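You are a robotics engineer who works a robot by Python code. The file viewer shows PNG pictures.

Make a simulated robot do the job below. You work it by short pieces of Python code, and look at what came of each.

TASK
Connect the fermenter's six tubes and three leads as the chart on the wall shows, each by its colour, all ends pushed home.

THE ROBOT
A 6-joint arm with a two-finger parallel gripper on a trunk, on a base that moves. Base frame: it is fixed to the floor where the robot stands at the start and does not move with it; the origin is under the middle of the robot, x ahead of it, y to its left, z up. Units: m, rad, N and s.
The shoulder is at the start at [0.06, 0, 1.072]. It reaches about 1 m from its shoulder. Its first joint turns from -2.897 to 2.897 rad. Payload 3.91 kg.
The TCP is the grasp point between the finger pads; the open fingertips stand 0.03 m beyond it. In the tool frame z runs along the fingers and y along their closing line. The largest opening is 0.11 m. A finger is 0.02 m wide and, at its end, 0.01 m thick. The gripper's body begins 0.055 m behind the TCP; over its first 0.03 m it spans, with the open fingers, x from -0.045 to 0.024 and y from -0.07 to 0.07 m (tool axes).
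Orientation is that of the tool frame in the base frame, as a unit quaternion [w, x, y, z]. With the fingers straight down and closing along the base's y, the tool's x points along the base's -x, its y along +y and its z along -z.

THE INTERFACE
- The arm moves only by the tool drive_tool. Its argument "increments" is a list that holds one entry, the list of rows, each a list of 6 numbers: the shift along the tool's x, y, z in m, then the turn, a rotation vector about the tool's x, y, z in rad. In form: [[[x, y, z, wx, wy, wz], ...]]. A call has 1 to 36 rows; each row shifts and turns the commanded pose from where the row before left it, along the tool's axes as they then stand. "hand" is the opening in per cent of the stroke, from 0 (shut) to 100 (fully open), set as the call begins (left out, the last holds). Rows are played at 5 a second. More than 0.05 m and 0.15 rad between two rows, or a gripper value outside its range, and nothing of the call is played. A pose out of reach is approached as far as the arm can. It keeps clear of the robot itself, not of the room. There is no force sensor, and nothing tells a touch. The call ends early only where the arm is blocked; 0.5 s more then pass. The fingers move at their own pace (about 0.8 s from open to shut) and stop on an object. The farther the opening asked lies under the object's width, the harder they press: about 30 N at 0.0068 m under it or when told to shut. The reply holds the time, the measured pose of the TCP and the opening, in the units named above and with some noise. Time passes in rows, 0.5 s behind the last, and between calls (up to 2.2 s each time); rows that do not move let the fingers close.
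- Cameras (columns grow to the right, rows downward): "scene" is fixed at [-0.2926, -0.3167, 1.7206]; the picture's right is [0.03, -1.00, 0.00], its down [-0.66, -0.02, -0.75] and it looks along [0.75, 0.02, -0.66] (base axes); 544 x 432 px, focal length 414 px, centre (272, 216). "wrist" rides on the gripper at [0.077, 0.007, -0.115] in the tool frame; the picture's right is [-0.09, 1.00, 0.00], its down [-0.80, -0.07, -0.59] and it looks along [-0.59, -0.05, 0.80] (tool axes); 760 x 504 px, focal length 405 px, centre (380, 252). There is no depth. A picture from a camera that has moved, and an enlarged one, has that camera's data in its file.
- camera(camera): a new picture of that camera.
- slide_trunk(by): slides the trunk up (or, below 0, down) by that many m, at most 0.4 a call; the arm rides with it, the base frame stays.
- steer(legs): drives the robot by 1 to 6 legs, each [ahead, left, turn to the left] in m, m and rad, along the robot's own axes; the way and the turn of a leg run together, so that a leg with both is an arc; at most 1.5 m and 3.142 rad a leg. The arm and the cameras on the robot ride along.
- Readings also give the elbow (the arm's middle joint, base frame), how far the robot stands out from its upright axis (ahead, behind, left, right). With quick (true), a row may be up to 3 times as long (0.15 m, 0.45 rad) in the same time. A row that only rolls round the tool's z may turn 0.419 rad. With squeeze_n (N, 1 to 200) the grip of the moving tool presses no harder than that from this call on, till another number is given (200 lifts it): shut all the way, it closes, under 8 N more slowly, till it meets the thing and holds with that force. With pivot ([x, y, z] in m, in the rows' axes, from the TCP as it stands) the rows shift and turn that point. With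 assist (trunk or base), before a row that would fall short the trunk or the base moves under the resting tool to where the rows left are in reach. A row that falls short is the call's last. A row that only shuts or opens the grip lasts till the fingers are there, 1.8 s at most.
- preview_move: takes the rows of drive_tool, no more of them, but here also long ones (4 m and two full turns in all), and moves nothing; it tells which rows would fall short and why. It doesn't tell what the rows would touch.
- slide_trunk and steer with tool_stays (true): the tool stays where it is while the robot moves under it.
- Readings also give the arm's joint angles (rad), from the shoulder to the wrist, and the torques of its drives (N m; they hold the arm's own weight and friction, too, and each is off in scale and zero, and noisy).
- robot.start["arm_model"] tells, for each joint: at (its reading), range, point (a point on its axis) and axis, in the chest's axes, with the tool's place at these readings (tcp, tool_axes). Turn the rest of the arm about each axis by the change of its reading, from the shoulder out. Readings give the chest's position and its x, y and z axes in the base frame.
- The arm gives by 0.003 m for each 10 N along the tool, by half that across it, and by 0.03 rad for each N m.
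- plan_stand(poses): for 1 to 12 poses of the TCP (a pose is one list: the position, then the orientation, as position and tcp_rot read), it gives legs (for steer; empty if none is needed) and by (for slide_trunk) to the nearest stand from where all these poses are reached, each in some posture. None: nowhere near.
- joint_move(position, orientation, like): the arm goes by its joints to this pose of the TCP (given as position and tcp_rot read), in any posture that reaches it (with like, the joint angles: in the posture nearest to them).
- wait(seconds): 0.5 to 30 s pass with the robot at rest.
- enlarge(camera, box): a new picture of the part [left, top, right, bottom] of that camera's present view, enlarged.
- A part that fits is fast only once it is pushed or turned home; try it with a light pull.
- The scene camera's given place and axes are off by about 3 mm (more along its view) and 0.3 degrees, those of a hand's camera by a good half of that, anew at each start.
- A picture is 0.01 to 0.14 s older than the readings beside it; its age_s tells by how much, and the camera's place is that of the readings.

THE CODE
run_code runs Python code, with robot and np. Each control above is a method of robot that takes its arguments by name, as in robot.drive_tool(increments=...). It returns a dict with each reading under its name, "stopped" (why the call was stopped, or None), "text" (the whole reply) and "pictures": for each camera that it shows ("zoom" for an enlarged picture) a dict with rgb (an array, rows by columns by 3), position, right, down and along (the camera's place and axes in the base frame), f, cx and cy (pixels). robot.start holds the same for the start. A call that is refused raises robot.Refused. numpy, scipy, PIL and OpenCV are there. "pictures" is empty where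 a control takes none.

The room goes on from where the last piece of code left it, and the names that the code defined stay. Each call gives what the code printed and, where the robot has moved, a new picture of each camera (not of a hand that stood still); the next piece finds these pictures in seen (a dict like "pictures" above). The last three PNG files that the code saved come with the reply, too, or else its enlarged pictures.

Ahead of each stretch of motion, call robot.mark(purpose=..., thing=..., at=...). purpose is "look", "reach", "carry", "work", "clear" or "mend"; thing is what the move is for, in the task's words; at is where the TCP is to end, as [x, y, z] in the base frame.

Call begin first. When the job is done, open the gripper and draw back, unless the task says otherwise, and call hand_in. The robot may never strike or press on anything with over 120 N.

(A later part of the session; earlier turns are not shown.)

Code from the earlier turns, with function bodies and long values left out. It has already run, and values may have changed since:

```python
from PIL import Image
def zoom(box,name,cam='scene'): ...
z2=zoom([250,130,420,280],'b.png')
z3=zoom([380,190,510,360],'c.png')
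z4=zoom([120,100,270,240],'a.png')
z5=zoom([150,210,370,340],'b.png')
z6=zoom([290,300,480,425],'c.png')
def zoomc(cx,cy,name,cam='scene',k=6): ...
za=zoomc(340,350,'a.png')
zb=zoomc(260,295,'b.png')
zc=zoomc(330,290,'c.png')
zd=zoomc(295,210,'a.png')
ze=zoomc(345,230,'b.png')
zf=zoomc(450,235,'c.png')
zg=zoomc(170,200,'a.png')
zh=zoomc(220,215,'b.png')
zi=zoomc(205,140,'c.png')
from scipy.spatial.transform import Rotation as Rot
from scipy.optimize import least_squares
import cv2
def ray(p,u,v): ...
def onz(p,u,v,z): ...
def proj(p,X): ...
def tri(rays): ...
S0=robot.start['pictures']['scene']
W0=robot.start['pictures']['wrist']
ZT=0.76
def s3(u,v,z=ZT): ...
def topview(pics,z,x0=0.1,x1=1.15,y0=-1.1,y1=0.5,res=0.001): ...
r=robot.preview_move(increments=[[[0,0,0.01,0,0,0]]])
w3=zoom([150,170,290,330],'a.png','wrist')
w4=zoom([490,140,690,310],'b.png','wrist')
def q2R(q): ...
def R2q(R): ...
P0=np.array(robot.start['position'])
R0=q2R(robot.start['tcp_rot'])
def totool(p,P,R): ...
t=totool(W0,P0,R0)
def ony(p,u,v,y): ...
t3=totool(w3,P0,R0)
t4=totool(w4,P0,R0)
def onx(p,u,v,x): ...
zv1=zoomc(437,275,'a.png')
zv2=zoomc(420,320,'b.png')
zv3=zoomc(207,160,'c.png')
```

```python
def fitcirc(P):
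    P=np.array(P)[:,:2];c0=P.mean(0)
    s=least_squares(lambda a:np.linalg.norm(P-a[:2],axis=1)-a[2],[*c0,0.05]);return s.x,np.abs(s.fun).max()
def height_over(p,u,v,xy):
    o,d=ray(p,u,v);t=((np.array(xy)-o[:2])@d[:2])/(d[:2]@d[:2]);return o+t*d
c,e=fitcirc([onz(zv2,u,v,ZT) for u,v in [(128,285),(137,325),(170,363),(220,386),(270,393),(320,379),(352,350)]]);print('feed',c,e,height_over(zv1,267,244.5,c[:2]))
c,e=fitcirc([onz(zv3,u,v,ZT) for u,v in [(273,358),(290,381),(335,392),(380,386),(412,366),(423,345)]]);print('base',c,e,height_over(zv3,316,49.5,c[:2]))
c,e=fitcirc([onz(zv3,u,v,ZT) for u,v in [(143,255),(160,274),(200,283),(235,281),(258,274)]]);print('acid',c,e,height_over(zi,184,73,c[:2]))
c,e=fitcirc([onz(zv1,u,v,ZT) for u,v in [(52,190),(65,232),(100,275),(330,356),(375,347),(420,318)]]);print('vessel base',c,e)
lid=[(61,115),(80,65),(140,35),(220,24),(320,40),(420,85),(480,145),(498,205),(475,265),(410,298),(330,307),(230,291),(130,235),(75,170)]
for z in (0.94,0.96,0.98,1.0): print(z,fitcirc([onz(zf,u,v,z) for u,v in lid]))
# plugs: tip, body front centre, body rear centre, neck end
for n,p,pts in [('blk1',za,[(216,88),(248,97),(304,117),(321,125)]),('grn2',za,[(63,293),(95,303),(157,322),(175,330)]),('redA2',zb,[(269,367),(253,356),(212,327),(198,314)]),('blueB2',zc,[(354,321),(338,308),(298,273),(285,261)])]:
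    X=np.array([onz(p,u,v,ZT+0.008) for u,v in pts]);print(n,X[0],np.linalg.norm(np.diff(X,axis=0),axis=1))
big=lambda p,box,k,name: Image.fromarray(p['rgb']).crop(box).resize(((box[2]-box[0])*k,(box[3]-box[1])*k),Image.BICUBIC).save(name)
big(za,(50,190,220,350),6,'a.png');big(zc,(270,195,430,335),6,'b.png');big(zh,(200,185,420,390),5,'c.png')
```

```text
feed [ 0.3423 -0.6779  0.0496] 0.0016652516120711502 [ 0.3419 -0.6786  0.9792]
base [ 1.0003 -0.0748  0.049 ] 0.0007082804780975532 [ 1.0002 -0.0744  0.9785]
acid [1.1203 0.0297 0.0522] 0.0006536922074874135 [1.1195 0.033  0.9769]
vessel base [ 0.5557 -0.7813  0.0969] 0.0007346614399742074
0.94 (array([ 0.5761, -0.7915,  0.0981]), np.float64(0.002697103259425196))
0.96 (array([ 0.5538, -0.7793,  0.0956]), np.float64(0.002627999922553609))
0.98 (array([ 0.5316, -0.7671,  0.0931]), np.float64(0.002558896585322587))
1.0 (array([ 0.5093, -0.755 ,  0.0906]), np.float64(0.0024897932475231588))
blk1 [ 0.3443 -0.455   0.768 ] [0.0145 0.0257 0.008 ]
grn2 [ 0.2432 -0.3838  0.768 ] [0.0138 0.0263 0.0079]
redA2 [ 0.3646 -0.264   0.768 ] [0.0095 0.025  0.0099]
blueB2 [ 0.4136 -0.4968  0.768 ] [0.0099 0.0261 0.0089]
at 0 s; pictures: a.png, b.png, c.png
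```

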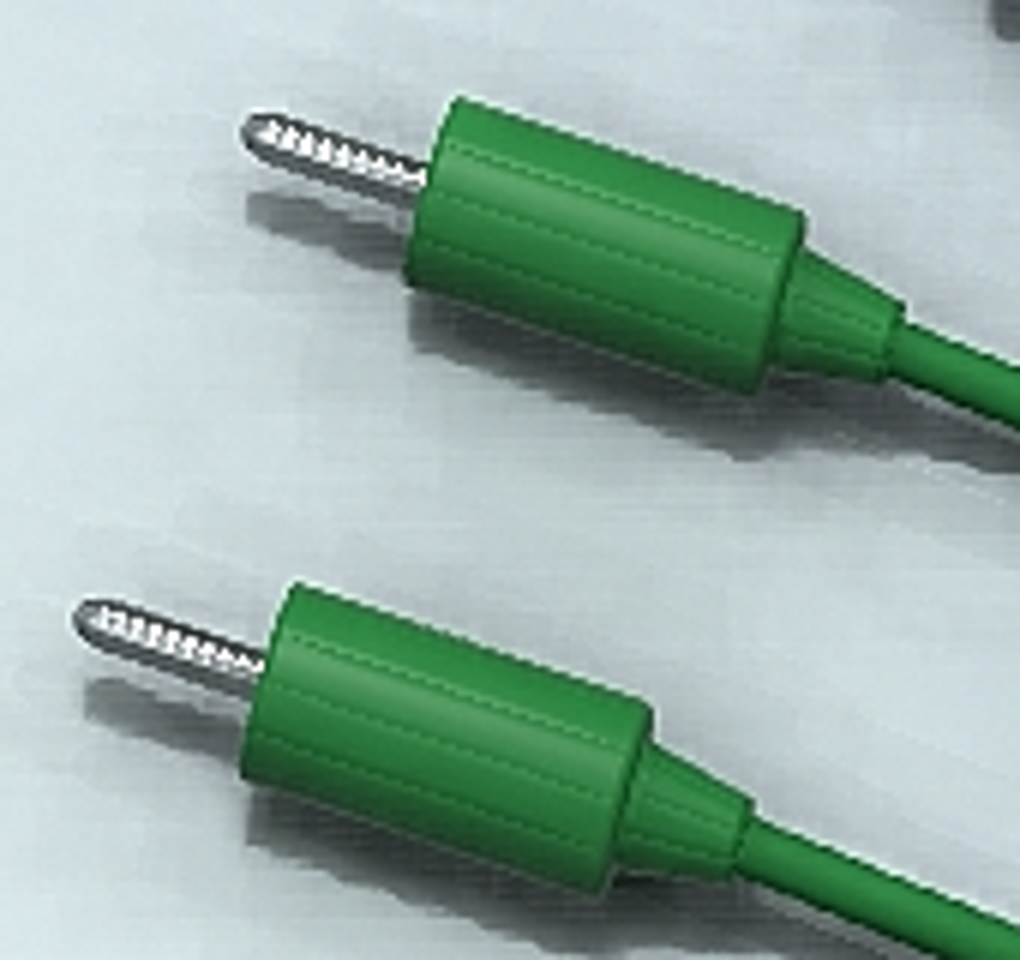

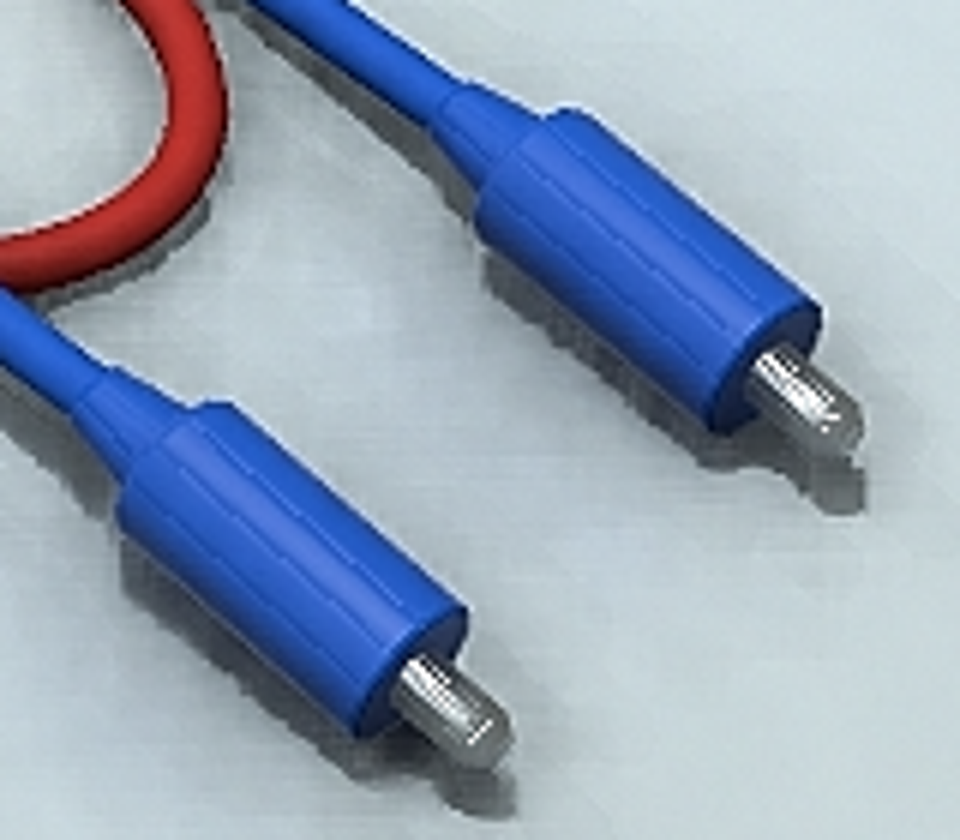

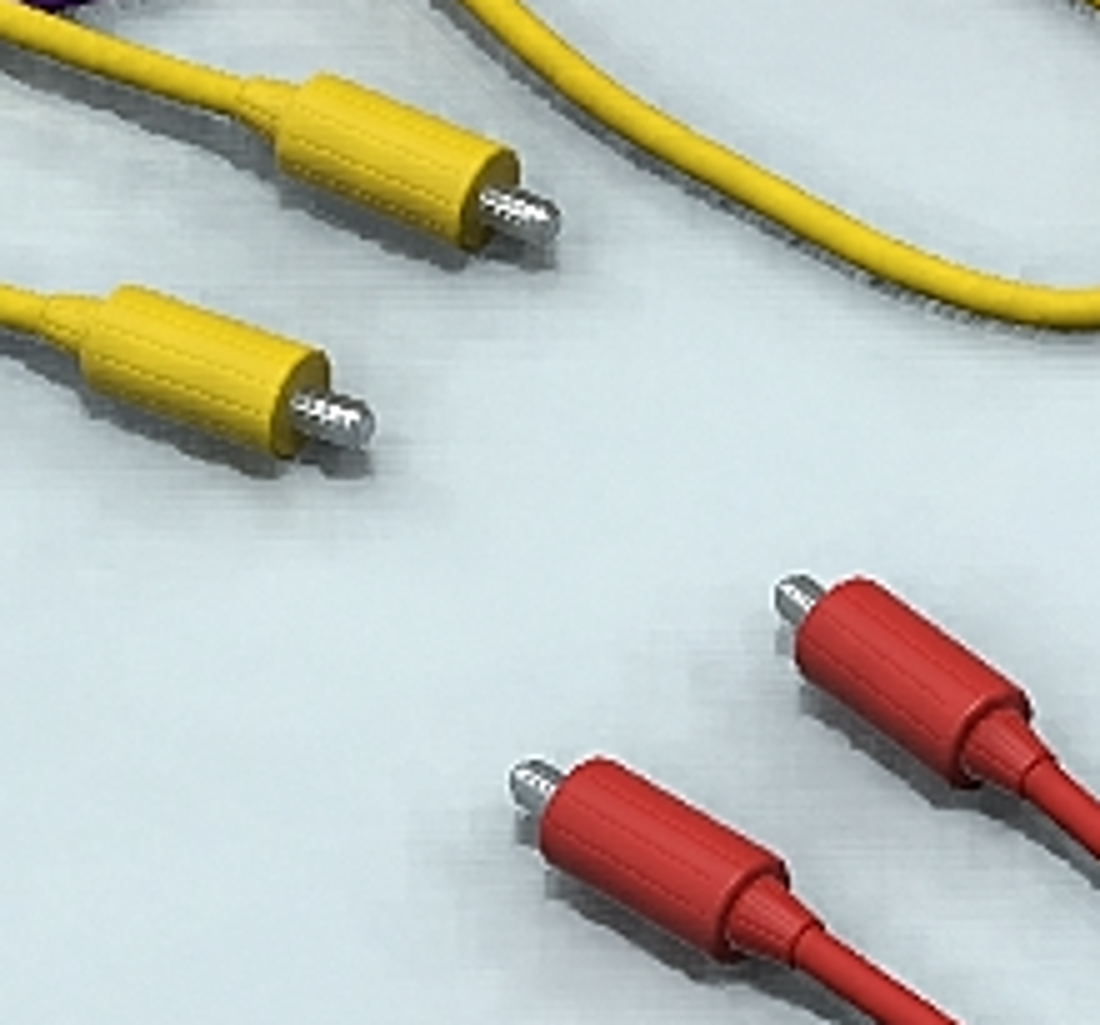

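```python
import os
lib=r'''
import numpy as np, cv2
from PIL import Image
from scipy.optimize import least_squares
from scipy.ndimage import map_coordinates, gaussian_filter
EZ=np.array([0,0,1.])
def unit(a):
    a=np.array(a,float);return a/np.linalg.norm(a)
def perp(d):
    a=np.cross(d,EZ) if abs(d[2])<0.9 else np.cross(d,[1,0,0])
    a=unit(a);return a,np.cross(d,a)
def circ3(c,d,r,n=48):
    a,b=perp(d);t=np.linspace(0,2*np.pi,n,endpoint=False)
    return c+r*(np.outer(np.cos(t),a)+np.outer(np.sin(t),b))
def colmask(rgb,col):
    x=rgb.astype(float);R,G,B=x[...,0],x[...,1],x[...,2];s=R+G+B+30
    if col=='red': m=(R-np.maximum(G,B))/s/0.2
    elif col=='blue': m=(B-np.maximum(R,G*0.9))/s/0.22-0.15
    elif col=='yellow': m=(np.minimum(R,G*1.1)-B)/s/0.25
    elif col=='green': m=(G-np.maximum(R,B))/s/0.17
    elif col=='violet': m=(np.minimum(R*1.2,B)-G*1.1)/s/0.12
    elif col=='black': m=(125-x.max(-1))/70
    return np.clip(m,0,1)
'''
open('lib0.py','w').write(lib);exec(lib)
PL,PR=0.026,0.008
def plugpolys(p,F,d,L=None,r=None):
    L=L or PL;r=r or PR
    def hull(A): return cv2.convexHull(proj(p,A).astype(np.float32))[:,0,:]
    body=hull(np.vstack([circ3(F,d,r),circ3(F-L*d,d,r)]))
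    neck=hull(np.vstack([circ3(F-L*d,d,0.0052),circ3(F-(L+0.009)*d,d,0.0032)]))
    return body,neck
def sdist(poly,Q):
    # signed distance (px) to convex polygon, >0 outside (approx: max of the half planes)
    A=poly.astype(float);B=np.roll(A,-1,0);E=B-A;l=np.linalg.norm(E,axis=1);k=l>1e-6
    N=np.stack([E[k,1],-E[k,0]],1)/l[k,None];A=A[k]
    if ((A.mean(0)-A)*N).sum(1).mean()>0:N=-N
    return (Q@N.T-(A*N).sum(1)).max(1)
def plugres_maker(p,col,F0,d0,pad=8,step=1,excl=None):
    m=colmask(p['rgb'],col);b,n=plugpolys(p,F0,d0)
    l,t=np.maximum(b.min(0)-pad-4,0).astype(int);r_,bt=np.minimum(b.max(0)+pad+4,[m.shape[1]-1,m.shape[0]-1]).astype(int)
    V,U=np.mgrid[t:bt:step,l:r_:step];Q=np.stack([U.ravel()+0.5,V.ravel()+0.5],1);mv=m[V.ravel(),U.ravel()]
    sd=sdist(b,Q);k=np.abs(sd)<pad
    x=p['rgb'][V.ravel(),U.ravel()]
    k&=sdist(cv2.convexHull(proj(p,np.vstack([circ3(F0,d0,0.004),circ3(F0+0.015*d0,d0,0.004)])).astype(np.float32))[:,0,:],Q)>0
    if excl is not None:k&=~excl[V.ravel(),U.ravel()]
    Q=Q[k];mv=mv[k]
    def res(F,d,L=None,r=None,soft=1.0):
        b,n=plugpolys(p,F,d,L,r);s=np.minimum(sdist(b,Q),sdist(n,Q))
        return (1/(1+np.exp(np.clip(s/soft*2,-30,30)))-mv)
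    return res
def dirv(yaw,pitch=0): return np.array([np.cos(yaw)*np.cos(pitch),np.sin(yaw)*np.cos(pitch),np.sin(pitch)])
def fitflat(p,col,F0,yaw0,z,free=False):
    x=np.array([F0[0],F0[1],yaw0,PL,PR])
    for pad,soft in ((12,4),(8,2),(5,1)):
        f=plugres_maker(p,col,np.array([x[0],x[1],z]),dirv(x[2]),pad)
        if free and soft==1:
            s=least_squares(lambda a:f(np.array([a[0],a[1],z]),dirv(a[2]),a[3],a[4],soft),x,x_scale=[1e-3,1e-3,.05,1e-3,1e-3],diff_step=None,jac=lambda a:numjac(lambda a:f(np.array([a[0],a[1],z]),dirv(a[2]),a[3],a[4],soft),a,[1e-4,1e-4,.005,1e-4,1e-4]));x=s.x
        else:
            g=lambda a:f(np.array([a[0],a[1],z]),dirv(a[2]),None,None,soft)
            s=least_squares(g,x[:3],x_scale=[1e-3,1e-3,.05],jac=lambda a:numjac(g,a,[1e-4,1e-4,.005]));x[:3]=s.x
    return x,np.sqrt(np.mean(s.fun**2))
def numjac(f,a,h):
    J=[]
    for i in range(len(a)):
        e=np.zeros(len(a));e[i]=h[i];J.append((f(a+e)-f(a-e))/(2*h[i]))
    return np.array(J).T
init={'k1':(za,'black',(248,97),(304,117)),'k2':(za,'black',(219,171),(277,192)),'g1':(za,'green',(123,222),(182,241)),'g2':(za,'green',(95,303),(157,322)),
'bA1':(zb,'blue',(365,98),(318,83)),'bA2':(zb,'blue',(319,144),(274,124)),'rA1':(zb,'red',(302,291),(257,267)),'rA2':(zb,'red',(253,356),(212,327)),
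'bB1':(zc,'blue',(397,256),(357,223)),'bB2':(zc,'blue',(338,308),(298,273)),'yA1':(zh,'yellow',(297,225),(260,210)),'yA2':(zh,'yellow',(259,266),(221,253)),
'rB1':(zh,'red',(366,309),(399,333)),'rB2':(zh,'red',(314,346),(351,368)),'yB1':(zg,'yellow',(316,57),(345,72)),'yB2':(zg,'yellow',(270,85),(298,100)),
'v1':(zg,'violet',(82,283),(126,277)),'v2':(zg,'violet',(81,326),(125,320))}
HD=np.radians(-38.7);VV=dirv(HD);UU=dirv(HD-np.pi/2)
uv=lambda X:np.array([X[0]*UU[0]+X[1]*UU[1],X[0]*VV[0]+X[1]*VV[1]])
plugs={}
for n,(p,col,a,b) in init.items():
    A=onz(p,*a,ZT+PR);B=onz(p,*b,ZT+PR);yaw=np.arctan2(*(A-B)[[1,0]])
    x,e=fitflat(p,col,A,yaw,ZT+PR,True);plugs[n]=dict(F=np.array([x[0],x[1],ZT+PR]),yaw=x[2],col=col,pic=p)
    print(n,x[:2],round(np.degrees(x[2]),1),(x[3:]*1000).round(1),round(e,3),uv(x))
```

```text
k1 [ 0.3375 -0.468 ] 68.1 [26.3  8.2] 0.209 [0.1542 0.556 ]
k2 [ 0.3009 -0.4529] 67.6 [26.5  8. ] 0.218 [0.1653 0.5179]
g1 [ 0.277  -0.4099] 70.8 [25.2  6.5] 0.096 [0.1467 0.4724]
g2 [ 0.2391 -0.3968] 70.8 [25.3  6.6] 0.092 [0.1602 0.4347]
bA1 [ 0.5253 -0.3034] -114.4 [24.7  6.6] 0.112 [-0.0916  0.5997]
bA2 [ 0.4951 -0.2815] -119.9 [24.6  6.7] 0.102 [-0.0899  0.5624]
rA1 [ 0.4067 -0.2773] -122.8 [24.7  6.7] 0.094 [-0.0379  0.4908]
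rA2 [ 0.3706 -0.2563] -129.4 [24.6  6.7] 0.091 [-0.0317  0.4494]
bB1 [ 0.4519 -0.5212] -138.8 [24.8  6.7] 0.097 [0.1242 0.6786]
bB2 [ 0.4216 -0.49  ] -139.3 [24.9  6.7] 0.1 [0.1188 0.6354]
yA1 [ 0.788  -0.1182] -119.3 [25.1  6.6] 0.062 [-0.4005  0.6889]
yA2 [ 0.7517 -0.101 ] -115.0 [24.6  6.6] 0.067 [-0.3912  0.6498]
rB1 [ 0.716  -0.1667] 46.1 [24.7  6.6] 0.088 [-0.3176  0.663 ]
rB2 [ 0.6858 -0.1408] 53.3 [24.8  6.6] 0.08 [-0.319   0.6232]
yB1 [1.0386 0.0957] 52.0 [26.1  6.5] 0.108 [-0.7241  0.7507]
yB2 [1.0065 0.1199] 52.5 [26.2  6.5] 0.111 [-0.7229  0.7105]
v1 [0.8073 0.1897] 105.1 [24.6  6.4] 0.097 [-0.6528  0.5114]
v2 [0.7686 0.18  ] 103.4 [24.7  6.4] 0.086 [-0.621   0.4873]
at 0 s; pictures: none, as the robot has not moved
```

```python
PR=0.0069;PL=0.0255
AM=robot.start['arm_model'];JI=[0,1,3,4,5,6]
AT=np.array(AM['at'])[JI];PT=np.array(AM['point'])[JI];AX=np.array([unit(AM['axis'][i]) for i in JI]);RNG=np.array(AM['range'])[JI]
TCP0=np.array(AM['tcp']);TR0=Rot.from_matrix(np.array(AM['tool_axes']).T).as_matrix()
def rv(a):
    th=np.linalg.norm(a)
    if th<1e-12:return np.eye(3)
    k=a/th;K=np.array([[0,-k[2],k[1]],[k[2],0,-k[0]],[-k[1],k[0],0]]);return np.eye(3)+np.sin(th)*K+(1-np.cos(th))*K@K
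def lg(R): return Rot.from_matrix(R).as_rotvec()
def fk(q,full=False):
    R=np.eye(3);t=np.zeros(3);pts=[];axs=[]
    for i in range(6):
        pts.append(R@PT[i]+t);axs.append(R@AX[i])
        Ri=rv(AX[i]*(q[i]-AT[i]));t=t+R@(PT[i]-Ri@PT[i]);R=R@Ri
    P=R@TCP0+t;Rt=R@TR0
    return (P,Rt,np.array(pts),np.array(axs)) if full else (P,Rt)
def ik(P,R,q0,it=40):
    q=np.array(q0,float)
    for _ in range(it):
        p,r,pts,axs=fk(q,True);e=np.r_[P-p,0.3*lg(R@r.T)]
        if np.linalg.norm(e)<2e-5:break
        J=np.vstack([np.cross(axs,p-pts).T,0.3*axs.T])
        dq=J.T@np.linalg.solve(J@J.T+1e-5*np.eye(6),e);m=np.abs(dq).max()
        q+=dq*min(1,0.4/m)
    return q,np.linalg.norm(e)
def Rz(a): return rv(EZ*a)
def tochest(P,R,st):  # st = x,y,heading,z
    C=Rz(st[2]);return C.T@(P-np.array([st[0],st[1],st[3]])),C.T@R
AL=np.radians(45)
def toolR(d,back):
    # d: plug direction; back: unit vector square to d toward which the hand leans
    z=np.cos(AL)*d-np.sin(AL)*back;x=-np.sin(AL)*d-np.cos(AL)*back
    return np.stack([x,np.cross(z,x),z],1)
DT=np.array([-np.sin(AL),0,np.cos(AL)]);UT=np.array([-np.cos(AL),0,-np.sin(AL)])
CORNER=np.array([0.01,0,0.03]);FT=CORNER+0.018*DT+0.006*UT   # front centre of the plug body in the tool frame
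def pose_for(F,d,back,Ft=None):
    R=toolR(d,back);return F-R@(FT if Ft is None else Ft),R
def allik(P,R,st):
    p,r=tochest(P,R,st);w=p-0.205*r[:,2];q1=-np.arctan2(w[1],w[0]-0.06);out=[]
    for q5,q6,q7 in [(0,1,0),(1.5,1,0),(-1.5,1,0),(0,-1,0),(1.5,1,-2),(-1.5,1,2),(0,1,2.5),(0,1,-2.5)]:
        q,e=ik(p,r,[q1,0.5,1.4,q5,q6,q7],60)
        if e<1e-3:
            q=(q+np.pi)%(2*np.pi)-np.pi
            if q[2]>0 and not any(np.abs(q-o).max()<0.05 for o in out):out.append(q)
        if len(out)==2:break
    return sorted(out,key=lambda q:-q[4])
# sockets (first estimates)
NB=unit([0.835,-0.5505,0]);aI=np.array([0.7639,-0.2726,0.8264])
def onplane(p,u,v,X0,n):
    o,d=ray(p,u,v);return o+d*((X0-o)@n)/(d@n)
sock={n:onplane(p,u,v,aI,NB) for n,(p,u,v) in dict(aI=(zd,110.5,210),aO=(zd,178,241),bI=(zd,252.5,274.5),bO=(zd,324,308),fI=(zd,403.5,344),fO=(zd,480,379),pH=(ze,392,178),TE=(ze,375.5,262),OX=(ze,360,341)).items()}
for n,(u,v) in dict(vA=(133,135),vB=(232.5,206.5),vF=(368,247),vO=(205.5,71),vP=(320.5,101.5),vT=(415,166.5)).items(): sock[n]=onz(zf,u,v,0.958)
sock['fA']=np.array([1.1195,0.033,0.978]);sock['fB']=np.array([1.0002,-0.0744,0.978]);sock['fF']=np.array([0.3419,-0.6786,0.979])
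for n,X in sock.items():print(n,X,uv(X))
print('top corner',onplane(ze,480,101,aI,NB),'bottom',onplane(zc,497,92,aI,NB),onplane(zd,79,280,aI,NB))
hub=np.array([ (sock['fI']+sock['fO'])/2 ])[0];o,d=ray(zd,437,265);TB=np.cross(NB,EZ);H=o+d*((hub-o)@TB)/(d@TB);print('hub',H,(H-aI)@NB)
def stand(u,v,dh=0,z=1.0726): X=u*UU+v*VV;return [X[0],X[1],HD+dh,z]
def show(st):
    for n,pl in plugs.items():
        print(n,[q.round(2) for q in allik(*pose_for(pl['F'],dirv(pl['yaw']),EZ),st)][:1])
    for n in ['aI','fO','OX','pH']:
        print(n,[q.round(2) for q in allik(*pose_for(sock[n],NB,EZ),st)])
print('START');show([0,0,0,1.0726])
print('MID');show(stand(-0.2,0.09,0,1.12))
```

```text
aI [ 0.7639 -0.2726  0.8265] [-0.2648  0.7666]
aO [ 0.7387 -0.3109  0.8263] [-0.2193  0.7708]
bI [ 0.7117 -0.3518  0.8267] [-0.1705  0.7754]
bO [ 0.6866 -0.3899  0.8261] [-0.125   0.7796]
fI [ 0.6595 -0.431   0.8263] [-0.076   0.7841]
fO [ 0.6342 -0.4693  0.8263] [-0.0303  0.7884]
pH [ 0.5783 -0.5541  0.9365] [0.0708 0.7978]
TE [ 0.5782 -0.5542  0.8814] [0.071  0.7978]
OX [ 0.5781 -0.5544  0.8264] [0.0712 0.7978]
vA [ 0.5687 -0.7188  0.958 ] [0.2055 0.8932]
vB [ 0.5218 -0.7513  0.958 ] [0.26  0.877]
vF [ 0.4976 -0.8035  0.958 ] [0.3159 0.8907]
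vO [ 0.6156 -0.7648  0.958 ] [0.2119 0.9586]
vP [ 0.595  -0.8126  0.958 ] [0.2621 0.9724]
vT [ 0.551  -0.8417  0.958 ] [0.3124 0.9562]
fA [1.1195 0.033  0.978 ] [-0.7257  0.8531]
fB [ 1.0002 -0.0744  0.978 ] [-0.5673  0.8271]
fF [ 0.3419 -0.6786  0.979 ] [0.3158 0.6911]
top corner [ 0.5603 -0.5814  1.0003] bottom [ 0.5585 -0.5842  0.7673] [ 0.7765 -0.2535  0.762 ]
hub [ 0.6321 -0.4404  0.9064] -0.017703843660378277
START
k1 [array([ 1.16,  1.37,  0.79,  0.53,  1.59, -2.51])]
k2 [array([ 1.21,  1.33,  0.91,  0.51,  1.53, -2.57])]
g1 [array([ 1.21,  1.27,  1.08,  0.48,  1.45, -2.66])]
g2 [array([ 1.26,  1.25,  1.17,  0.45,  1.42, -2.72])]
bA1 [array([ 0.19,  1.25,  1.43, -0.98,  0.98,  2.59])]
bA2 [array([ 0.16,  1.23,  1.49, -0.91,  1.  ,  2.67])]
rA1 [array([ 0.21,  1.17,  1.75, -1.03,  0.88,  2.88])]
rA2 [array([ 0.19,  1.16,  1.81, -0.94,  0.88,  2.95])]
bB1 [array([ 0.59,  1.39,  0.99, -0.83,  1.17,  2.34])]
bB2 [array([ 0.58,  1.33,  1.18, -0.87,  1.1 ,  2.45])]
yA1 []
yA2 [array([-0.15,  1.7 ,  0.23, -0.64,  1.69,  2.23])]
rB1 [array([ 0.45,  1.27,  0.98,  1.03,  0.9 , -1.93])]
rB2 [array([ 0.44,  1.25,  1.05,  1.01,  0.95, -2.04])]
yB1 []
yB2 []
v1 []
v2 [array([-0.07,  1.56,  0.29,  0.78,  1.48, -1.88])]
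aI [array([ 0.38,  1.16,  1.35, -2.39,  0.21,  2.54]), array([ 0.37,  1.13,  1.13,  2.2 , -0.19, -2.06])]
fO [array([ 0.63,  1.11,  1.21,  0.74,  0.05, -0.77]), array([ 0.6 ,  1.13,  1.33, -0.11, -0.11,  0.1 ])]
OX [array([ 0.82,  1.14,  1.11,  0.94,  0.21, -1.1 ]), array([ 0.81,  1.17,  1.35, -0.84, -0.22,  0.66])]
pH [array([ 0.79,  0.95,  1.17,  0.54,  0.29, -0.68]), array([ 0.89,  0.98,  1.41, -1.55, -0.21,  1.34])]
MID
k1 [array([ 0.76,  1.52,  0.61,  0.36,  1.71, -2.71])]
k2 [array([ 0.82,  1.49,  0.7 ,  0.33,  1.67, -2.76])]
g1 [array([ 0.83,  1.43,  0.89,  0.28,  1.57, -2.85])]
g2 [array([ 0.89,  1.41,  0.94,  0.24,  1.54, -2.9 ])]
bA1 [array([-0.14,  1.27,  1.87, -1.68,  0.79,  3.14])]
bA2 [array([-0.16,  1.27,  1.93, -1.62,  0.79, -3.06])]
rA1 [array([ 0.02,  1.29,  2.1 , -1.92,  0.85, -2.81])]
rA2 [array([ 0.04,  1.31,  2.15, -1.89,  0.84, -2.71])]
bB1 [array([ 0.22,  1.37,  1.32, -1.19,  0.87,  2.53])]
bB2 [array([ 0.24,  1.33,  1.47, -1.3 ,  0.82,  2.67])]
yA1 [array([-0.71,  1.44,  1.05, -0.7 ,  1.23,  2.56])]
yA2 [array([-0.75,  1.38,  1.26, -0.76,  1.11,  2.65])]
rB1 [array([ 0.06,  1.27,  1.3 ,  1.1 ,  0.92, -2.39])]
rB2 [array([ 0.05,  1.26,  1.36,  1.05,  0.95, -2.48])]
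yB1 [array([-0.58,  1.51,  0.55,  0.93,  0.84, -1.57])]
yB2 [array([-0.6 ,  1.45,  0.71,  1.01,  0.77, -1.67])]
v1 [array([-0.68,  1.38,  0.93,  0.81,  1.22, -2.28])]
v2 [array([-0.66,  1.33,  1.09,  0.85,  1.14, -2.36])]
aI [array([ 0.03,  1.12,  1.64,  2.92,  0.41, -3.03]), array([-0.25,  1.12,  1.63,  0.3 , -0.4 , -0.16])]
fO [array([ 0.4 ,  1.13,  1.35,  1.75,  0.35, -2.12]), array([ 0.27,  1.17,  1.6 , -0.61, -0.45,  0.3 ])]
OX [array([ 0.52,  1.18,  1.18,  1.36,  0.43, -1.8 ]), array([ 0.49,  1.22,  1.47, -1.05, -0.46,  0.57])]
pH [array([ 0.49,  0.97,  1.24,  1.07,  0.46, -1.45]), array([ 0.52,  1.  ,  1.54, -1.39, -0.43,  0.9 ])]
at 0 s; pictures: none, as the robot has not moved
```

```python
import time
def ikpos(P,R,st):
    p,r=tochest(P,R,st);w=p-0.205*r[:,2];q1=-np.arctan2(w[1],w[0]-0.06)
    for q5,q6,q7 in [(0,1,0),(1,1,-2),(-1,1,2),(0,1,2.5),(0,1,-2.5)]:
        q,e=ik(p,r,[q1,0.7,1.4,q5,q6,q7],30)
        q=(q+np.pi)%(2*np.pi)-np.pi
        if e<1e-3 and q[2]>0 and q[4]>0:return q
        if np.linalg.norm(w-[0.06,0,0])>0.84:break
    return None
def okq(q): return q is not None and abs(q[5])<2.85 and 0.25<q[4]<1.9 and abs(q[3])<2.0 and 0.35<q[2]<2.55 and q[1]<1.95
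def backaz(deg): return np.cos(np.radians(deg))*UU+np.sin(np.radians(deg))*VV   # hand leans toward this table azimuth (0=right, -90=front,180=left)
poses={n:pose_for(pl['F'],dirv(pl['yaw']),EZ) for n,pl in plugs.items() if n.endswith('1') or n in('rA2','g2')}
for n in ['aI','bO','fO','OX','pH']:poses[n]=pose_for(sock[n],NB,EZ)
for n in ['vA','vT','fF','fA','fB']:
    for az in (180,-135,-45,0): poses[n+str(az)]=pose_for(sock[n],-EZ,backaz(az))
us=np.arange(-0.5,0.21,0.1)
t0=time.time()
for v,z in ((0.15,0.95),(0.15,0.82),(0.15,0.72)):
    print('v',v,'z',z,'u',us.round(1))
    for n,(P,R) in poses.items():
        qs=[ikpos(P,R,stand(u,v,0,z)) for u in us]
        print('%7s'%n,' '.join(('   --    ' if q is None else '%s%4.1f/%4.1f'%('*' if okq(q) else ' ',q[4],q[5]))[:10].ljust(10) for q in qs))
print(time.time()-t0)
```

```text
5    --         --         --        1.8/ 1.5 * 1.6/ 1.4 * 1.4/ 1.4 * 1.3/ 1.5 * 1.1/ 1.5
    fF0    --         --         --         --        2.3/ 1.1   2.1/ 1.0 * 1.9/ 1.0 * 1.7/ 1.1
  fA180   2.1/-1.2    --         --         --         --         --         --         --     
 fA-135 * 1.2/-1.4 * 1.4/-1.4   1.7/-1.6    --         --         --         --         --     
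  fA-45 * 0.7/ 2.3 * 0.6/ 2.6   0.6/ 2.9   0.7/ 3.1   0.8/-3.0    --         --         --     
    fA0 * 1.4/ 1.6 * 1.3/ 1.8 * 1.3/ 1.9   1.3/ 2.1    --         --         --         --     
  fB180 * 1.7/-1.1 * 1.9/-1.1   2.1/-1.1    --         --         --         --         --     
 fB-135 * 1.0/-1.4 * 1.1/-1.4 * 1.3/-1.4 * 1.5/-1.4    --         --         --         --     
  fB-45 * 0.8/ 2.0 * 0.7/ 2.2 * 0.6/ 2.4 * 0.5/ 2.7   0.6/ 3.0   0.7/-3.1   0.9/-3.0    --     
    fB0 * 1.6/ 1.4 * 1.4/ 1.5 * 1.3/ 1.7 * 1.3/ 1.8 * 1.2/ 2.0   1.3/ 2.2    --         --     
v 0.15 z 0.82 u [-0.5 -0.4 -0.3 -0.2 -0.1 -0.   0.1  0.2]
     k1    --         --        2.2/-2.7   2.0/-2.7 * 1.8/-2.6 * 1.7/-2.5 * 1.6/-2.4 * 1.4/-2.3
     g1    --        2.5/-2.9   2.1/-2.9   1.9/-2.8 * 1.8/-2.8 * 1.6/-2.7 * 1.5/-2.6 * 1.4/-2.4
     g2    --        2.5/-3.0   2.1/-2.9   1.9/-2.9 * 1.8/-2.8 * 1.6/-2.7 * 1.5/-2.6 * 1.4/-2.5
    bA1 * 0.5/ 2.1 * 0.6/ 2.2 * 0.8/ 2.3 * 1.0/ 2.4 * 1.1/ 2.4 * 1.3/ 2.5 * 1.4/ 2.5 * 1.6/ 2.5
    rA1 * 0.4/ 2.2 * 0.6/ 2.3 * 0.7/ 2.4 * 0.9/ 2.5 * 1.1/ 2.6 * 1.3/ 2.7 * 1.4/ 2.7 * 1.6/ 2.7
    rA2 * 0.5/ 2.2 * 0.6/ 2.3 * 0.8/ 2.4 * 1.0/ 2.5 * 1.2/ 2.7 * 1.3/ 2.8 * 1.5/ 2.8 * 1.6/ 2.8
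    bB1 * 0.9/ 1.6 * 0.9/ 1.8 * 1.0/ 2.0 * 1.1/ 2.1 * 1.2/ 2.2 * 1.3/ 2.3 * 1.4/ 2.4 * 1.6/ 2.5
    yA1 * 1.1/ 2.3 * 1.2/ 2.3 * 1.4/ 2.4 * 1.5/ 2.4 * 1.7/ 2.4   1.9/ 2.3    --         --     
    rB1 * 1.6/-2.2 * 1.5/-2.1 * 1.3/-2.1 * 1.2/-2.0 * 1.0/-1.8 * 0.9/-1.7 * 0.8/-1.5 * 0.7/-1.2
    yB1 * 1.2/-1.8 * 1.1/-1.6 * 1.0/-1.5 * 1.0/-1.3 * 1.0/-1.1   1.1/-0.8    --         --     
     v1 * 1.6/-2.5 * 1.5/-2.3 * 1.4/-2.1 * 1.4/-2.0 * 1.4/-1.8 * 1.5/-1.6    --         --     
     aI * 0.6/-1.1 * 0.4/-0.8   0.2/-0.2   0.0/ 1.5   0.2/ 1.6 * 0.4/ 1.5 * 0.6/ 1.5 * 0.7/ 1.4
     bO * 0.8/-1.2 * 0.7/-1.1 * 0.5/-0.9 * 0.3/-0.5   0.1/ 0.6   0.2/ 1.5 * 0.3/ 1.5 * 0.5/ 1.5
     fO * 1.0/-1.2 * 0.8/-1.2 * 0.7/-1.1 * 0.5/-0.9 * 0.3/-0.5   0.1/ 0.6   0.2/ 1.4 * 0.3/ 1.5
     OX * 1.2/-1.1 * 1.0/-1.2 * 0.8/-1.1 * 0.7/-1.1 * 0.5/-0.9 * 0.3/-0.5   0.1/ 0.5   0.2/ 1.3
     pH   1.4/-0.9 * 1.2/-1.0 * 1.0/-0.9 * 0.8/-0.8 * 0.7/-0.6 * 0.6/-0.3 * 0.5/ 0.2 * 0.5/ 0.6
  vA180    --         --         --        1.6/-2.0 * 1.6/-1.8 * 1.6/-1.6 * 1.7/-1.5 * 1.9/-1.5
 vA-135    --         --      * 1.0/-2.8 * 0.9/-2.6 * 0.9/-2.4 * 0.9/-2.1 * 1.0/-2.0 * 1.1/-1.8
  vA-45    --         --         --         --        1.7/ 2.0 * 1.5/ 2.0 * 1.3/ 2.0 * 1.2/ 2.1
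    vA0    --         --         --         --         --         --         --        2.0/ 1.7
  vT180    --         --         --         --         --         --         --         --     
 vT-135    --         --         --         --      * 1.0/-2.6 * 1.0/-2.4 * 1.0/-2.2 * 1.1/-2.1
  vT-45    --         --         --         --         --         --        1.6/ 2.1 * 1.4/ 2.1
    vT0    --         --         --         --         --         --         --         --     
  fF180    --         --      * 1.2/-2.1 * 1.2/-1.9 * 1.2/-1.7 * 1.3/-1.6 * 1.4/-1.4 * 1.6/-1.3
 fF-135    --        1.1/ 3.0   0.9/ 3.1   0.7/-3.0 * 0.7/-2.8 * 0.7/-2.4 * 0.8/-2.1 * 0.9/-1.9
  fF-45    --         --         --         --      * 1.8/ 1.7 * 1.7/ 1.7 * 1.5/ 1.7 * 1.3/ 1.8
    fF0    --         --         --         --         --        2.3/ 1.3   2.1/ 1.3   2.0/ 1.3
  fA180    --         --         --         --         --         --         --         --     
 fA-135 * 1.5/-1.7 * 1.7/-1.7    --         --         --         --         --         --     
  fA-45 * 0.9/ 2.5 * 0.9/ 2.8   0.9/ 3.0   1.0/ 3.1    --         --         --         --     
    fA0 * 1.6/ 1.9 * 1.6/ 2.0   1.5/ 2.2    --         --         --         --         --     
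  fB180   1.9/-1.3   2.1/-1.3    --         --         --         --         --         --     
 fB-135 * 1.2/-1.7 * 1.4/-1.6 * 1.5/-1.6   1.8/-1.7    --         --         --         --     
  fB-45 * 1.1/ 2.2 * 0.9/ 2.4 * 0.9/ 2.6   0.8/ 2.9   0.9/ 3.1   1.0/-3.1    --         --     
    fB0 * 1.8/ 1.7 * 1.7/ 1.8 * 1.6/ 1.9 * 1.5/ 2.0   1.5/ 2.2    --         --         --     
v 0.15 z 0.72 u [-0.5 -0.4 -0.3 -0.2 -0.1 -0.   0.1  0.2]
     k1    --         --        2.5/-2.6   2.2/-2.6   2.0/-2.5   1.9/-2.4 * 1.8/-2.3 * 1.6/-2.1
     g1    --         --        2.3/-2.8   2.1/-2.8   2.0/-2.7 * 1.9/-2.6 * 1.8/-2.4 * 1.6/-2.2
     g2    --         --        2.3/-2.9   2.1/-2.8   2.0/-2.8 * 1.9/-2.6 * 1.8/-2.5 * 1.7/-2.3
    bA1 * 0.6/ 1.6 * 0.8/ 1.8 * 1.0/ 1.9 * 1.2/ 2.1 * 1.3/ 2.2 * 1.5/ 2.3 * 1.6/ 2.4 * 1.8/ 2.4
    rA1 * 0.6/ 1.6 * 0.7/ 1.7 * 0.9/ 1.9 * 1.2/ 2.1 * 1.4/ 2.3 * 1.6/ 2.5 * 1.7/ 2.6 * 1.8/ 2.6
    rA2 * 0.6/ 1.6 * 0.8/ 1.8 * 1.0/ 2.0 * 1.3/ 2.2 * 1.5/ 2.4 * 1.6/ 2.6 * 1.7/ 2.7 * 1.9/ 2.8
    bB1 * 1.1/ 1.4 * 1.1/ 1.6 * 1.1/ 1.8 * 1.2/ 1.9 * 1.3/ 2.0 * 1.5/ 2.2 * 1.6/ 2.3 * 1.7/ 2.4
    yA1 * 1.3/ 2.0 * 1.4/ 2.1 * 1.6/ 2.2 * 1.7/ 2.3 * 1.9/ 2.3   2.1/ 2.2    --         --     
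    rB1 * 1.8/-2.1 * 1.6/-2.0 * 1.5/-1.9 * 1.3/-1.7 * 1.2/-1.6 * 1.0/-1.4 * 0.9/-1.2 * 0.9/-1.0
    yB1 * 1.3/-1.6 * 1.2/-1.5 * 1.1/-1.3 * 1.1/-1.1 * 1.1/-0.9    --         --         --     
     v1 * 1.8/-2.3 * 1.7/-2.1 * 1.6/-2.0 * 1.6/-1.8 * 1.6/-1.7 * 1.6/-1.5    --         --     
     aI * 0.8/-0.8 * 0.6/-0.6 * 0.5/-0.1 * 0.5/ 0.4 * 0.5/ 0.9 * 0.6/ 1.1 * 0.8/ 1.2 * 0.9/ 1.2
     bO * 1.0/-1.0 * 0.8/-0.9 * 0.7/-0.7 * 0.5/-0.3 * 0.5/ 0.2 * 0.5/ 0.7 * 0.6/ 1.0 * 0.7/ 1.1
     fO * 1.1/-1.0 * 1.0/-1.0 * 0.8/-0.9 * 0.7/-0.6 * 0.5/-0.3 * 0.5/ 0.2 * 0.5/ 0.7 * 0.6/ 1.0
     OX   1.4/-1.0 * 1.2/-1.0 * 1.0/-1.0 * 0.8/-0.8 * 0.7/-0.6 * 0.5/-0.3 * 0.5/ 0.2 * 0.5/ 0.7
     pH    --      * 1.4/-0.8 * 1.2/-0.8 * 1.1/-0.7 * 0.9/-0.5 * 0.8/-0.2 * 0.8/ 0.1 * 0.8/ 0.5
  vA180    --         --         --         --         --         --         --         --     
 vA-135    --         --         --      * 1.2/-2.7 * 1.1/-2.5 * 1.1/-2.3 * 1.2/-2.2 * 1.3/-2.0
  vA-45    --         --         --         --         --        1.7/ 2.2 * 1.5/ 2.2 * 1.4/ 2.3
    vA0    --         --         --         --         --         --         --         --     
  vT180    --         --         --         --         --         --         --         --     
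 vT-135    --         --         --         --         --        1.3/-2.6 * 1.3/-2.4 * 1.3/-2.3
  vT-45    --         --         --         --         --         --         --        1.7/ 2.3
    vT0    --         --         --         --         --         --         --         --     
  fF180    --         --        1.5/-2.4 * 1.4/-2.1 * 1.4/-1.9 * 1.5/-1.8 * 1.6/-1.6 * 1.8/-1.5
 fF-135    --         --        1.2/ 3.1   1.0/-3.1   1.0/-2.9 * 1.0/-2.6 * 1.0/-2.3 * 1.2/-2.1
  fF-45    --         --         --         --        2.0/ 1.9 * 1.9/ 1.9 * 1.7/ 1.9 * 1.5/ 2.0
    fF0    --         --         --         --         --         --        2.3/ 1.5   2.2/ 1.5
  fA180    --         --         --         --         --         --         --         --     
 fA-135 * 1.7/-1.9    --         --         --         --         --         --         --     
  fA-45 * 1.2/ 2.7 * 1.1/ 2.8   1.2/ 3.0    --         --         --         --         --     
    fA0   1.9/ 2.1    --         --         --         --         --         --         --     
  fB180   2.2/-1.7    --         --         --         --         --         --         --     
 fB-135 * 1.4/-1.9 * 1.6/-1.8 * 1.8/-1.8    --         --         --         --         --     
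  fB-45 * 1.3/ 2.4 * 1.2/ 2.5 * 1.1/ 2.7   1.1/ 2.9   1.2/ 3.1    --         --         --     
    fB0   2.0/ 1.9   1.9/ 2.0   1.8/ 2.1   1.7/ 2.2    --         --         --         --     
15.02293610572815
at 0 s; pictures: none, as the robot has not moved
```

```python
AL=np.radians(35)
def toolR(d,back):
    z=np.cos(AL)*d-np.sin(AL)*back;x=np.sin(AL)*d+np.cos(AL)*back
    return np.stack([x,np.cross(z,x),z],1)
DT=np.array([np.sin(AL),0,np.cos(AL)]);UT=np.array([np.cos(AL),0,-np.sin(AL)])
CORNER=np.array([-0.01,0,0.03]);FT=CORNER+0.016*DT+0.006*UT
def ikpos(P,R,st):
    p,r=tochest(P,R,st);w=p-0.205*r[:,2];q1=-np.arctan2(w[1],w[0]-0.06)
    if np.linalg.norm(w-[0.06,0,0])>0.84:return None
    for q5,q6,q7 in [(0,1,0),(1.5,1,0),(-1.5,1,0),(1,1,2),(-1,1,-2),(2.5,1,0),(-2.5,1,0),(0,1,3)]:
        q,e=ik(p,r,[q1,0.7,1.4,q5,q6,q7],30)
        q=(q+np.pi)%(2*np.pi)-np.pi
        if e<1e-3 and q[2]>0 and q[4]>0:return q
    return None
def okq(q): return q is not None and abs(q[5])<2.85 and 0.25<q[4]<1.92 and abs(q[3])<2.7 and 0.35<q[2]<2.55 and q[1]<1.95
poses={n:pose_for(pl['F'],dirv(pl['yaw']),EZ) for n,pl in plugs.items() if n.endswith('1') or n in('rA2','g2')}
for n in ['aI','bO','fO','OX','pH']:poses[n]=pose_for(sock[n],NB,EZ)
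for n in ['vA','vT','fF','fA','fB']:
    for az in ((-135,-90) if n in('vA','vT','fF') else (-90,-45)): poses[n+str(az)]=pose_for(sock[n],-EZ,backaz(az))
us=np.arange(-0.5,0.21,0.1)
for v,z in ((0.12,1.07),(0.12,0.92)):
    print('v',v,'z',z,'u',us.round(1))
    for n,(P,R) in poses.items():
        qs=[ikpos(P,R,stand(u,v,0,z)) for u in us]
        print('%7s'%n,' '.join(('      --' if q is None else '%s%4.1f %3.1f %4.1f'%('*' if okq(q) else ' ',q[3],q[4],q[5])).ljust(15) for q in qs))
```

```text
v 0.12 z 1.07 u [-0.5 -0.4 -0.3 -0.2 -0.1 -0.   0.1  0.2]
     k1       --              --              --        * 0.4 1.9  0.4  * 0.5 1.7  0.4  * 0.6 1.5  0.4  * 0.7 1.4  0.4  * 0.8 1.2  0.4 
     g1       --              --          0.2 2.1  0.3  * 0.3 1.8  0.3  * 0.4 1.6  0.3  * 0.5 1.4  0.3  * 0.6 1.2  0.3  * 0.9 1.1  0.3 
     g2       --              --          0.2 2.0  0.2  * 0.2 1.8  0.2  * 0.3 1.5  0.2  * 0.4 1.4  0.2  * 0.6 1.2  0.2  * 0.8 1.1  0.2 
    bA1 *-2.4 0.9 -0.1  *-2.2 1.0  0.0  *-2.0 1.0  0.1  *-1.6 1.0  0.1  *-1.3 1.0 -0.0  *-1.0 1.1 -0.2  *-0.8 1.2 -0.3  *-0.6 1.4 -0.4 
    rA1 *-2.5 0.9 -0.0  *-2.4 1.1  0.1  *-2.2 1.1  0.3  *-1.8 1.0  0.4  *-1.3 0.9  0.3  *-0.9 0.9  0.0  *-0.6 1.1 -0.1  *-0.5 1.3 -0.2 
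    rA2 *-2.5 1.0  0.0  *-2.3 1.1  0.2  *-2.1 1.1  0.4  *-1.7 1.0  0.5  *-1.2 0.8  0.3  *-0.7 0.9  0.1  *-0.5 1.1 -0.1  *-0.4 1.3 -0.2 
    bB1 *-1.4 0.8 -1.0  *-1.5 0.9 -0.7  *-1.4 0.9 -0.6  *-1.3 1.0 -0.5  *-1.2 1.1 -0.4  *-1.0 1.1 -0.4  *-0.8 1.3 -0.4  *-0.7 1.4 -0.4 
    yA1 *-1.3 1.0 -0.3  *-1.1 1.1 -0.3  *-0.9 1.2 -0.4  *-0.8 1.4 -0.5  *-0.7 1.6 -0.6   -0.7 1.9 -0.8        --              --       
    rB1 * 0.8 1.5  0.7  * 0.9 1.3  0.6  * 1.0 1.2  0.6  * 1.2 1.1  0.6  * 1.4 1.0  0.6  * 1.5 0.9  0.7  * 1.5 0.8  0.8  * 1.5 0.7  1.0 
    yB1 * 1.2 1.1  0.9  * 1.2 1.0  1.0  * 1.3 0.9  1.1  * 1.2 0.8  1.3  * 1.1 0.8  1.6        --              --              --       
     v1 * 0.6 1.4  0.4  * 0.8 1.3  0.5  * 0.9 1.3  0.6  * 0.9 1.3  0.8  * 1.0 1.4  1.0  * 1.0 1.4  1.2        --              --       
     aI * 1.9 0.6  0.7  * 2.3 0.6  0.4  * 2.6 0.7  0.2    3.0 0.7  0.1   -3.0 0.7 -0.0  *-2.7 0.7 -0.2  *-2.3 0.6 -0.4  *-1.9 0.6 -0.7 
     bO * 1.5 0.7  1.1  * 1.8 0.6  0.8  * 2.1 0.6  0.6  * 2.5 0.6  0.3    2.8 0.7  0.1   -3.1 0.7 -0.0   -2.8 0.7 -0.1  *-2.5 0.6 -0.3 
     fO * 1.3 0.8  1.3  * 1.5 0.7  1.1  * 1.8 0.6  0.9  * 2.1 0.6  0.6  * 2.5 0.6  0.3    2.8 0.6  0.1   -3.1 0.7 -0.0   -2.8 0.6 -0.1 
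     OX * 1.1 0.9  1.6  * 1.2 0.8  1.4  * 1.5 0.7  1.1  * 1.7 0.6  0.9  * 2.1 0.6  0.6  * 2.5 0.6  0.3    2.8 0.6  0.1   -3.1 0.6 -0.0 
     pH * 1.0 1.0  1.7  * 1.1 0.8  1.6  * 1.3 0.7  1.4  * 1.5 0.5  1.3  * 1.7 0.4  1.1  * 2.1 0.4  0.8  * 2.7 0.4  0.3   -3.1 0.4 -0.0 
 vA-135       --              --        *-0.2 0.8  0.4  *-0.4 0.7  0.6  *-0.5 0.6  0.9  *-0.7 0.6  1.2  *-0.7 0.7  1.4  *-0.7 0.8  1.5 
  vA-90       --              --          0.4 1.1 -0.7  * 0.4 0.9 -0.7  * 0.3 0.7 -0.6  * 0.3 0.6 -0.4  * 0.1 0.4 -0.1  *-0.2 0.4  0.2 
 vT-135       --              --              --              --        *-0.3 0.9  0.6  *-0.4 0.8  0.8  *-0.6 0.8  1.0  *-0.6 0.8  1.2 
  vT-90       --              --              --              --          0.3 1.0 -0.6  * 0.3 0.8 -0.5  * 0.2 0.7 -0.3  * 0.1 0.6 -0.1 
 fF-135       --        * 0.1 0.9 -0.1  * 0.0 0.6 -0.0  *-0.1 0.5  0.2  *-0.4 0.3  0.6  *-0.9 0.3  1.2  *-1.1 0.3  1.6  *-1.1 0.5  1.8 
  fF-90       --              --        * 0.5 1.1 -1.1  * 0.6 0.9 -1.1  * 0.6 0.8 -1.1  * 0.6 0.6 -1.0  * 0.6 0.4 -0.8  * 0.3 0.3 -0.4 
  fA-90 *-0.6 0.5  1.0  *-0.6 0.6  1.0  *-0.6 0.8  1.1  *-0.5 1.1  1.0        --              --              --              --       
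  fA-45 * 0.4 0.7 -0.7  * 0.3 0.6 -0.5  * 0.2 0.7 -0.3  * 0.0 0.8 -0.1   -0.0 1.1  0.0        --              --              --       
  fB-90 *-0.5 0.3  0.7  *-0.6 0.4  1.0  *-0.7 0.5  1.1  *-0.6 0.7  1.1  *-0.6 0.9  1.1   -0.5 1.1  1.0        --              --       
  fB-45 * 0.6 0.7 -1.1  * 0.5 0.6 -0.9  * 0.4 0.6 -0.6  * 0.2 0.6 -0.4  * 0.1 0.7 -0.1  *-0.0 0.8  0.0        --              --       
v 0.12 z 0.92 u [-0.5 -0.4 -0.3 -0.2 -0.1 -0.   0.1  0.2]
     k1       --              --          0.4 2.4  0.6    0.4 2.1  0.5  * 0.5 1.9  0.5  * 0.6 1.7  0.5  * 0.7 1.5  0.6  * 0.8 1.4  0.6 
     g1       --              --          0.3 2.2  0.3    0.3 2.0  0.3  * 0.4 1.8  0.4  * 0.5 1.6  0.4  * 0.6 1.5  0.4  * 0.8 1.3  0.5 
     g2       --              --          0.2 2.2  0.2    0.3 1.9  0.3  * 0.3 1.7  0.3  * 0.4 1.6  0.3  * 0.6 1.4  0.4  * 0.7 1.3  0.4 
    bA1 *-2.2 0.7 -0.4  *-2.0 0.8 -0.3  *-1.7 0.9 -0.3  *-1.4 1.0 -0.3  *-1.1 1.1 -0.4  *-0.9 1.2 -0.4  *-0.7 1.4 -0.5  *-0.6 1.6 -0.6 
    rA1 *-2.3 0.7 -0.3  *-2.2 0.9 -0.2  *-1.9 0.9 -0.1  *-1.5 1.0 -0.1  *-1.0 1.0 -0.1  *-0.7 1.2 -0.2  *-0.6 1.3 -0.3  *-0.5 1.5 -0.3 
    rA2 *-2.3 0.8 -0.3  *-2.1 0.9 -0.1  *-1.8 1.0 -0.0  *-1.4 1.0  0.0  *-0.9 1.0 -0.1  *-0.6 1.2 -0.2  *-0.4 1.4 -0.2  *-0.3 1.5 -0.2 
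    bB1 *-1.3 0.9 -1.2  *-1.3 0.9 -1.0  *-1.3 1.0 -0.8  *-1.2 1.1 -0.7  *-1.1 1.2 -0.6  *-0.9 1.3 -0.6  *-0.8 1.4 -0.6  *-0.7 1.6 -0.5 
    yA1 *-1.2 1.1 -0.5  *-1.0 1.2 -0.6  *-0.8 1.4 -0.6  *-0.7 1.5 -0.6  *-0.7 1.7 -0.7   -0.7 2.0 -0.8        --              --       
    rB1 * 0.8 1.6  0.8  * 0.9 1.4  0.8  * 1.0 1.3  0.8  * 1.1 1.2  0.9  * 1.2 1.0  0.9  * 1.3 0.9  1.0  * 1.3 0.8  1.1  * 1.3 0.7  1.3 
    yB1 * 1.1 1.2  1.1  * 1.1 1.1  1.2  * 1.1 1.0  1.3  * 1.1 0.9  1.5  * 1.0 0.9  1.7    0.8 0.9  2.0        --              --       
     v1 * 0.6 1.6  0.5  * 0.8 1.5  0.7  * 0.8 1.5  0.8  * 0.9 1.5  1.0  * 0.9 1.5  1.1  * 1.0 1.5  1.3        --              --       
     aI * 1.5 0.5  1.3  * 1.7 0.4  1.1  * 2.1 0.3  0.8    2.8 0.3  0.3   -2.9 0.4 -0.2  *-2.4 0.5 -0.5  *-2.0 0.5 -0.8  *-1.6 0.6 -1.0 
     bO * 1.2 0.7  1.5  * 1.4 0.6  1.4  * 1.6 0.4  1.2  * 1.9 0.3  1.0  * 2.5 0.3  0.5   -3.1 0.3 -0.0  *-2.6 0.4 -0.4  *-2.1 0.5 -0.7 
     fO * 1.1 0.8  1.6  * 1.2 0.7  1.5  * 1.4 0.6  1.4  * 1.6 0.4  1.2  * 1.9 0.3  1.0  * 2.5 0.3  0.5   -3.1 0.3 -0.0  *-2.5 0.4 -0.4 
     OX * 0.9 1.0  1.8  * 1.1 0.8  1.6  * 1.2 0.7  1.5  * 1.3 0.5  1.4  * 1.5 0.4  1.3  * 1.9 0.3  1.1    2.5 0.2  0.6   -3.1 0.3 -0.0 
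     pH * 0.9 1.1  2.0  * 0.9 0.9  1.9  * 1.0 0.8  1.8  * 1.0 0.6  1.8  * 1.0 0.4  1.9    0.9 0.2  2.2        --         -2.8 0.1 -0.3 
 vA-135       --              --         -0.2 1.2  0.3  *-0.3 1.0  0.5  *-0.4 0.9  0.7  *-0.5 0.9  0.9  *-0.6 1.0  1.1  *-0.6 1.1  1.2 
  vA-90       --              --              --        * 0.3 1.1 -0.6  * 0.3 1.0 -0.5  * 0.2 0.9 -0.3  * 0.1 0.8 -0.1  *-0.1 0.7  0.2 
 vT-135       --              --              --              --         -0.3 1.2  0.5  *-0.4 1.1  0.6  *-0.4 1.1  0.8  *-0.5 1.1  1.0 
  vT-90       --              --              --              --              --        * 0.2 1.1 -0.4  * 0.2 1.0 -0.3  * 0.1 0.9 -0.1 
 fF-135       --          0.1 1.3 -0.1  * 0.0 1.0 -0.0  *-0.1 0.8  0.1  *-0.2 0.7  0.4  *-0.4 0.7  0.7  *-0.5 0.7  1.0  *-0.6 0.8  1.2 
  fF-90       --              --          0.5 1.4 -0.9  * 0.5 1.2 -0.9  * 0.5 1.0 -0.9  * 0.4 0.9 -0.8  * 0.3 0.8 -0.5  * 0.1 0.7 -0.2 
  fA-90 *-0.4 0.8  0.7  *-0.4 1.0  0.8  *-0.5 1.1  0.9        --              --              --              --              --       
  fA-45 * 0.3 0.9 -0.6  * 0.2 0.9 -0.4  * 0.1 1.0 -0.2    0.0 1.1 -0.1        --              --              --              --       
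  fB-90 *-0.2 0.7  0.4  *-0.4 0.8  0.6  *-0.4 0.9  0.8  *-0.5 1.0  0.9  *-0.5 1.2  0.9        --              --              --       
  fB-45 * 0.5 1.0 -0.9  * 0.4 0.9 -0.7  * 0.3 0.9 -0.5  * 0.2 0.9 -0.3  * 0.1 1.0 -0.1   -0.0 1.1  0.0        --              --
at 0 s; pictures: none, as the robot has not moved
```

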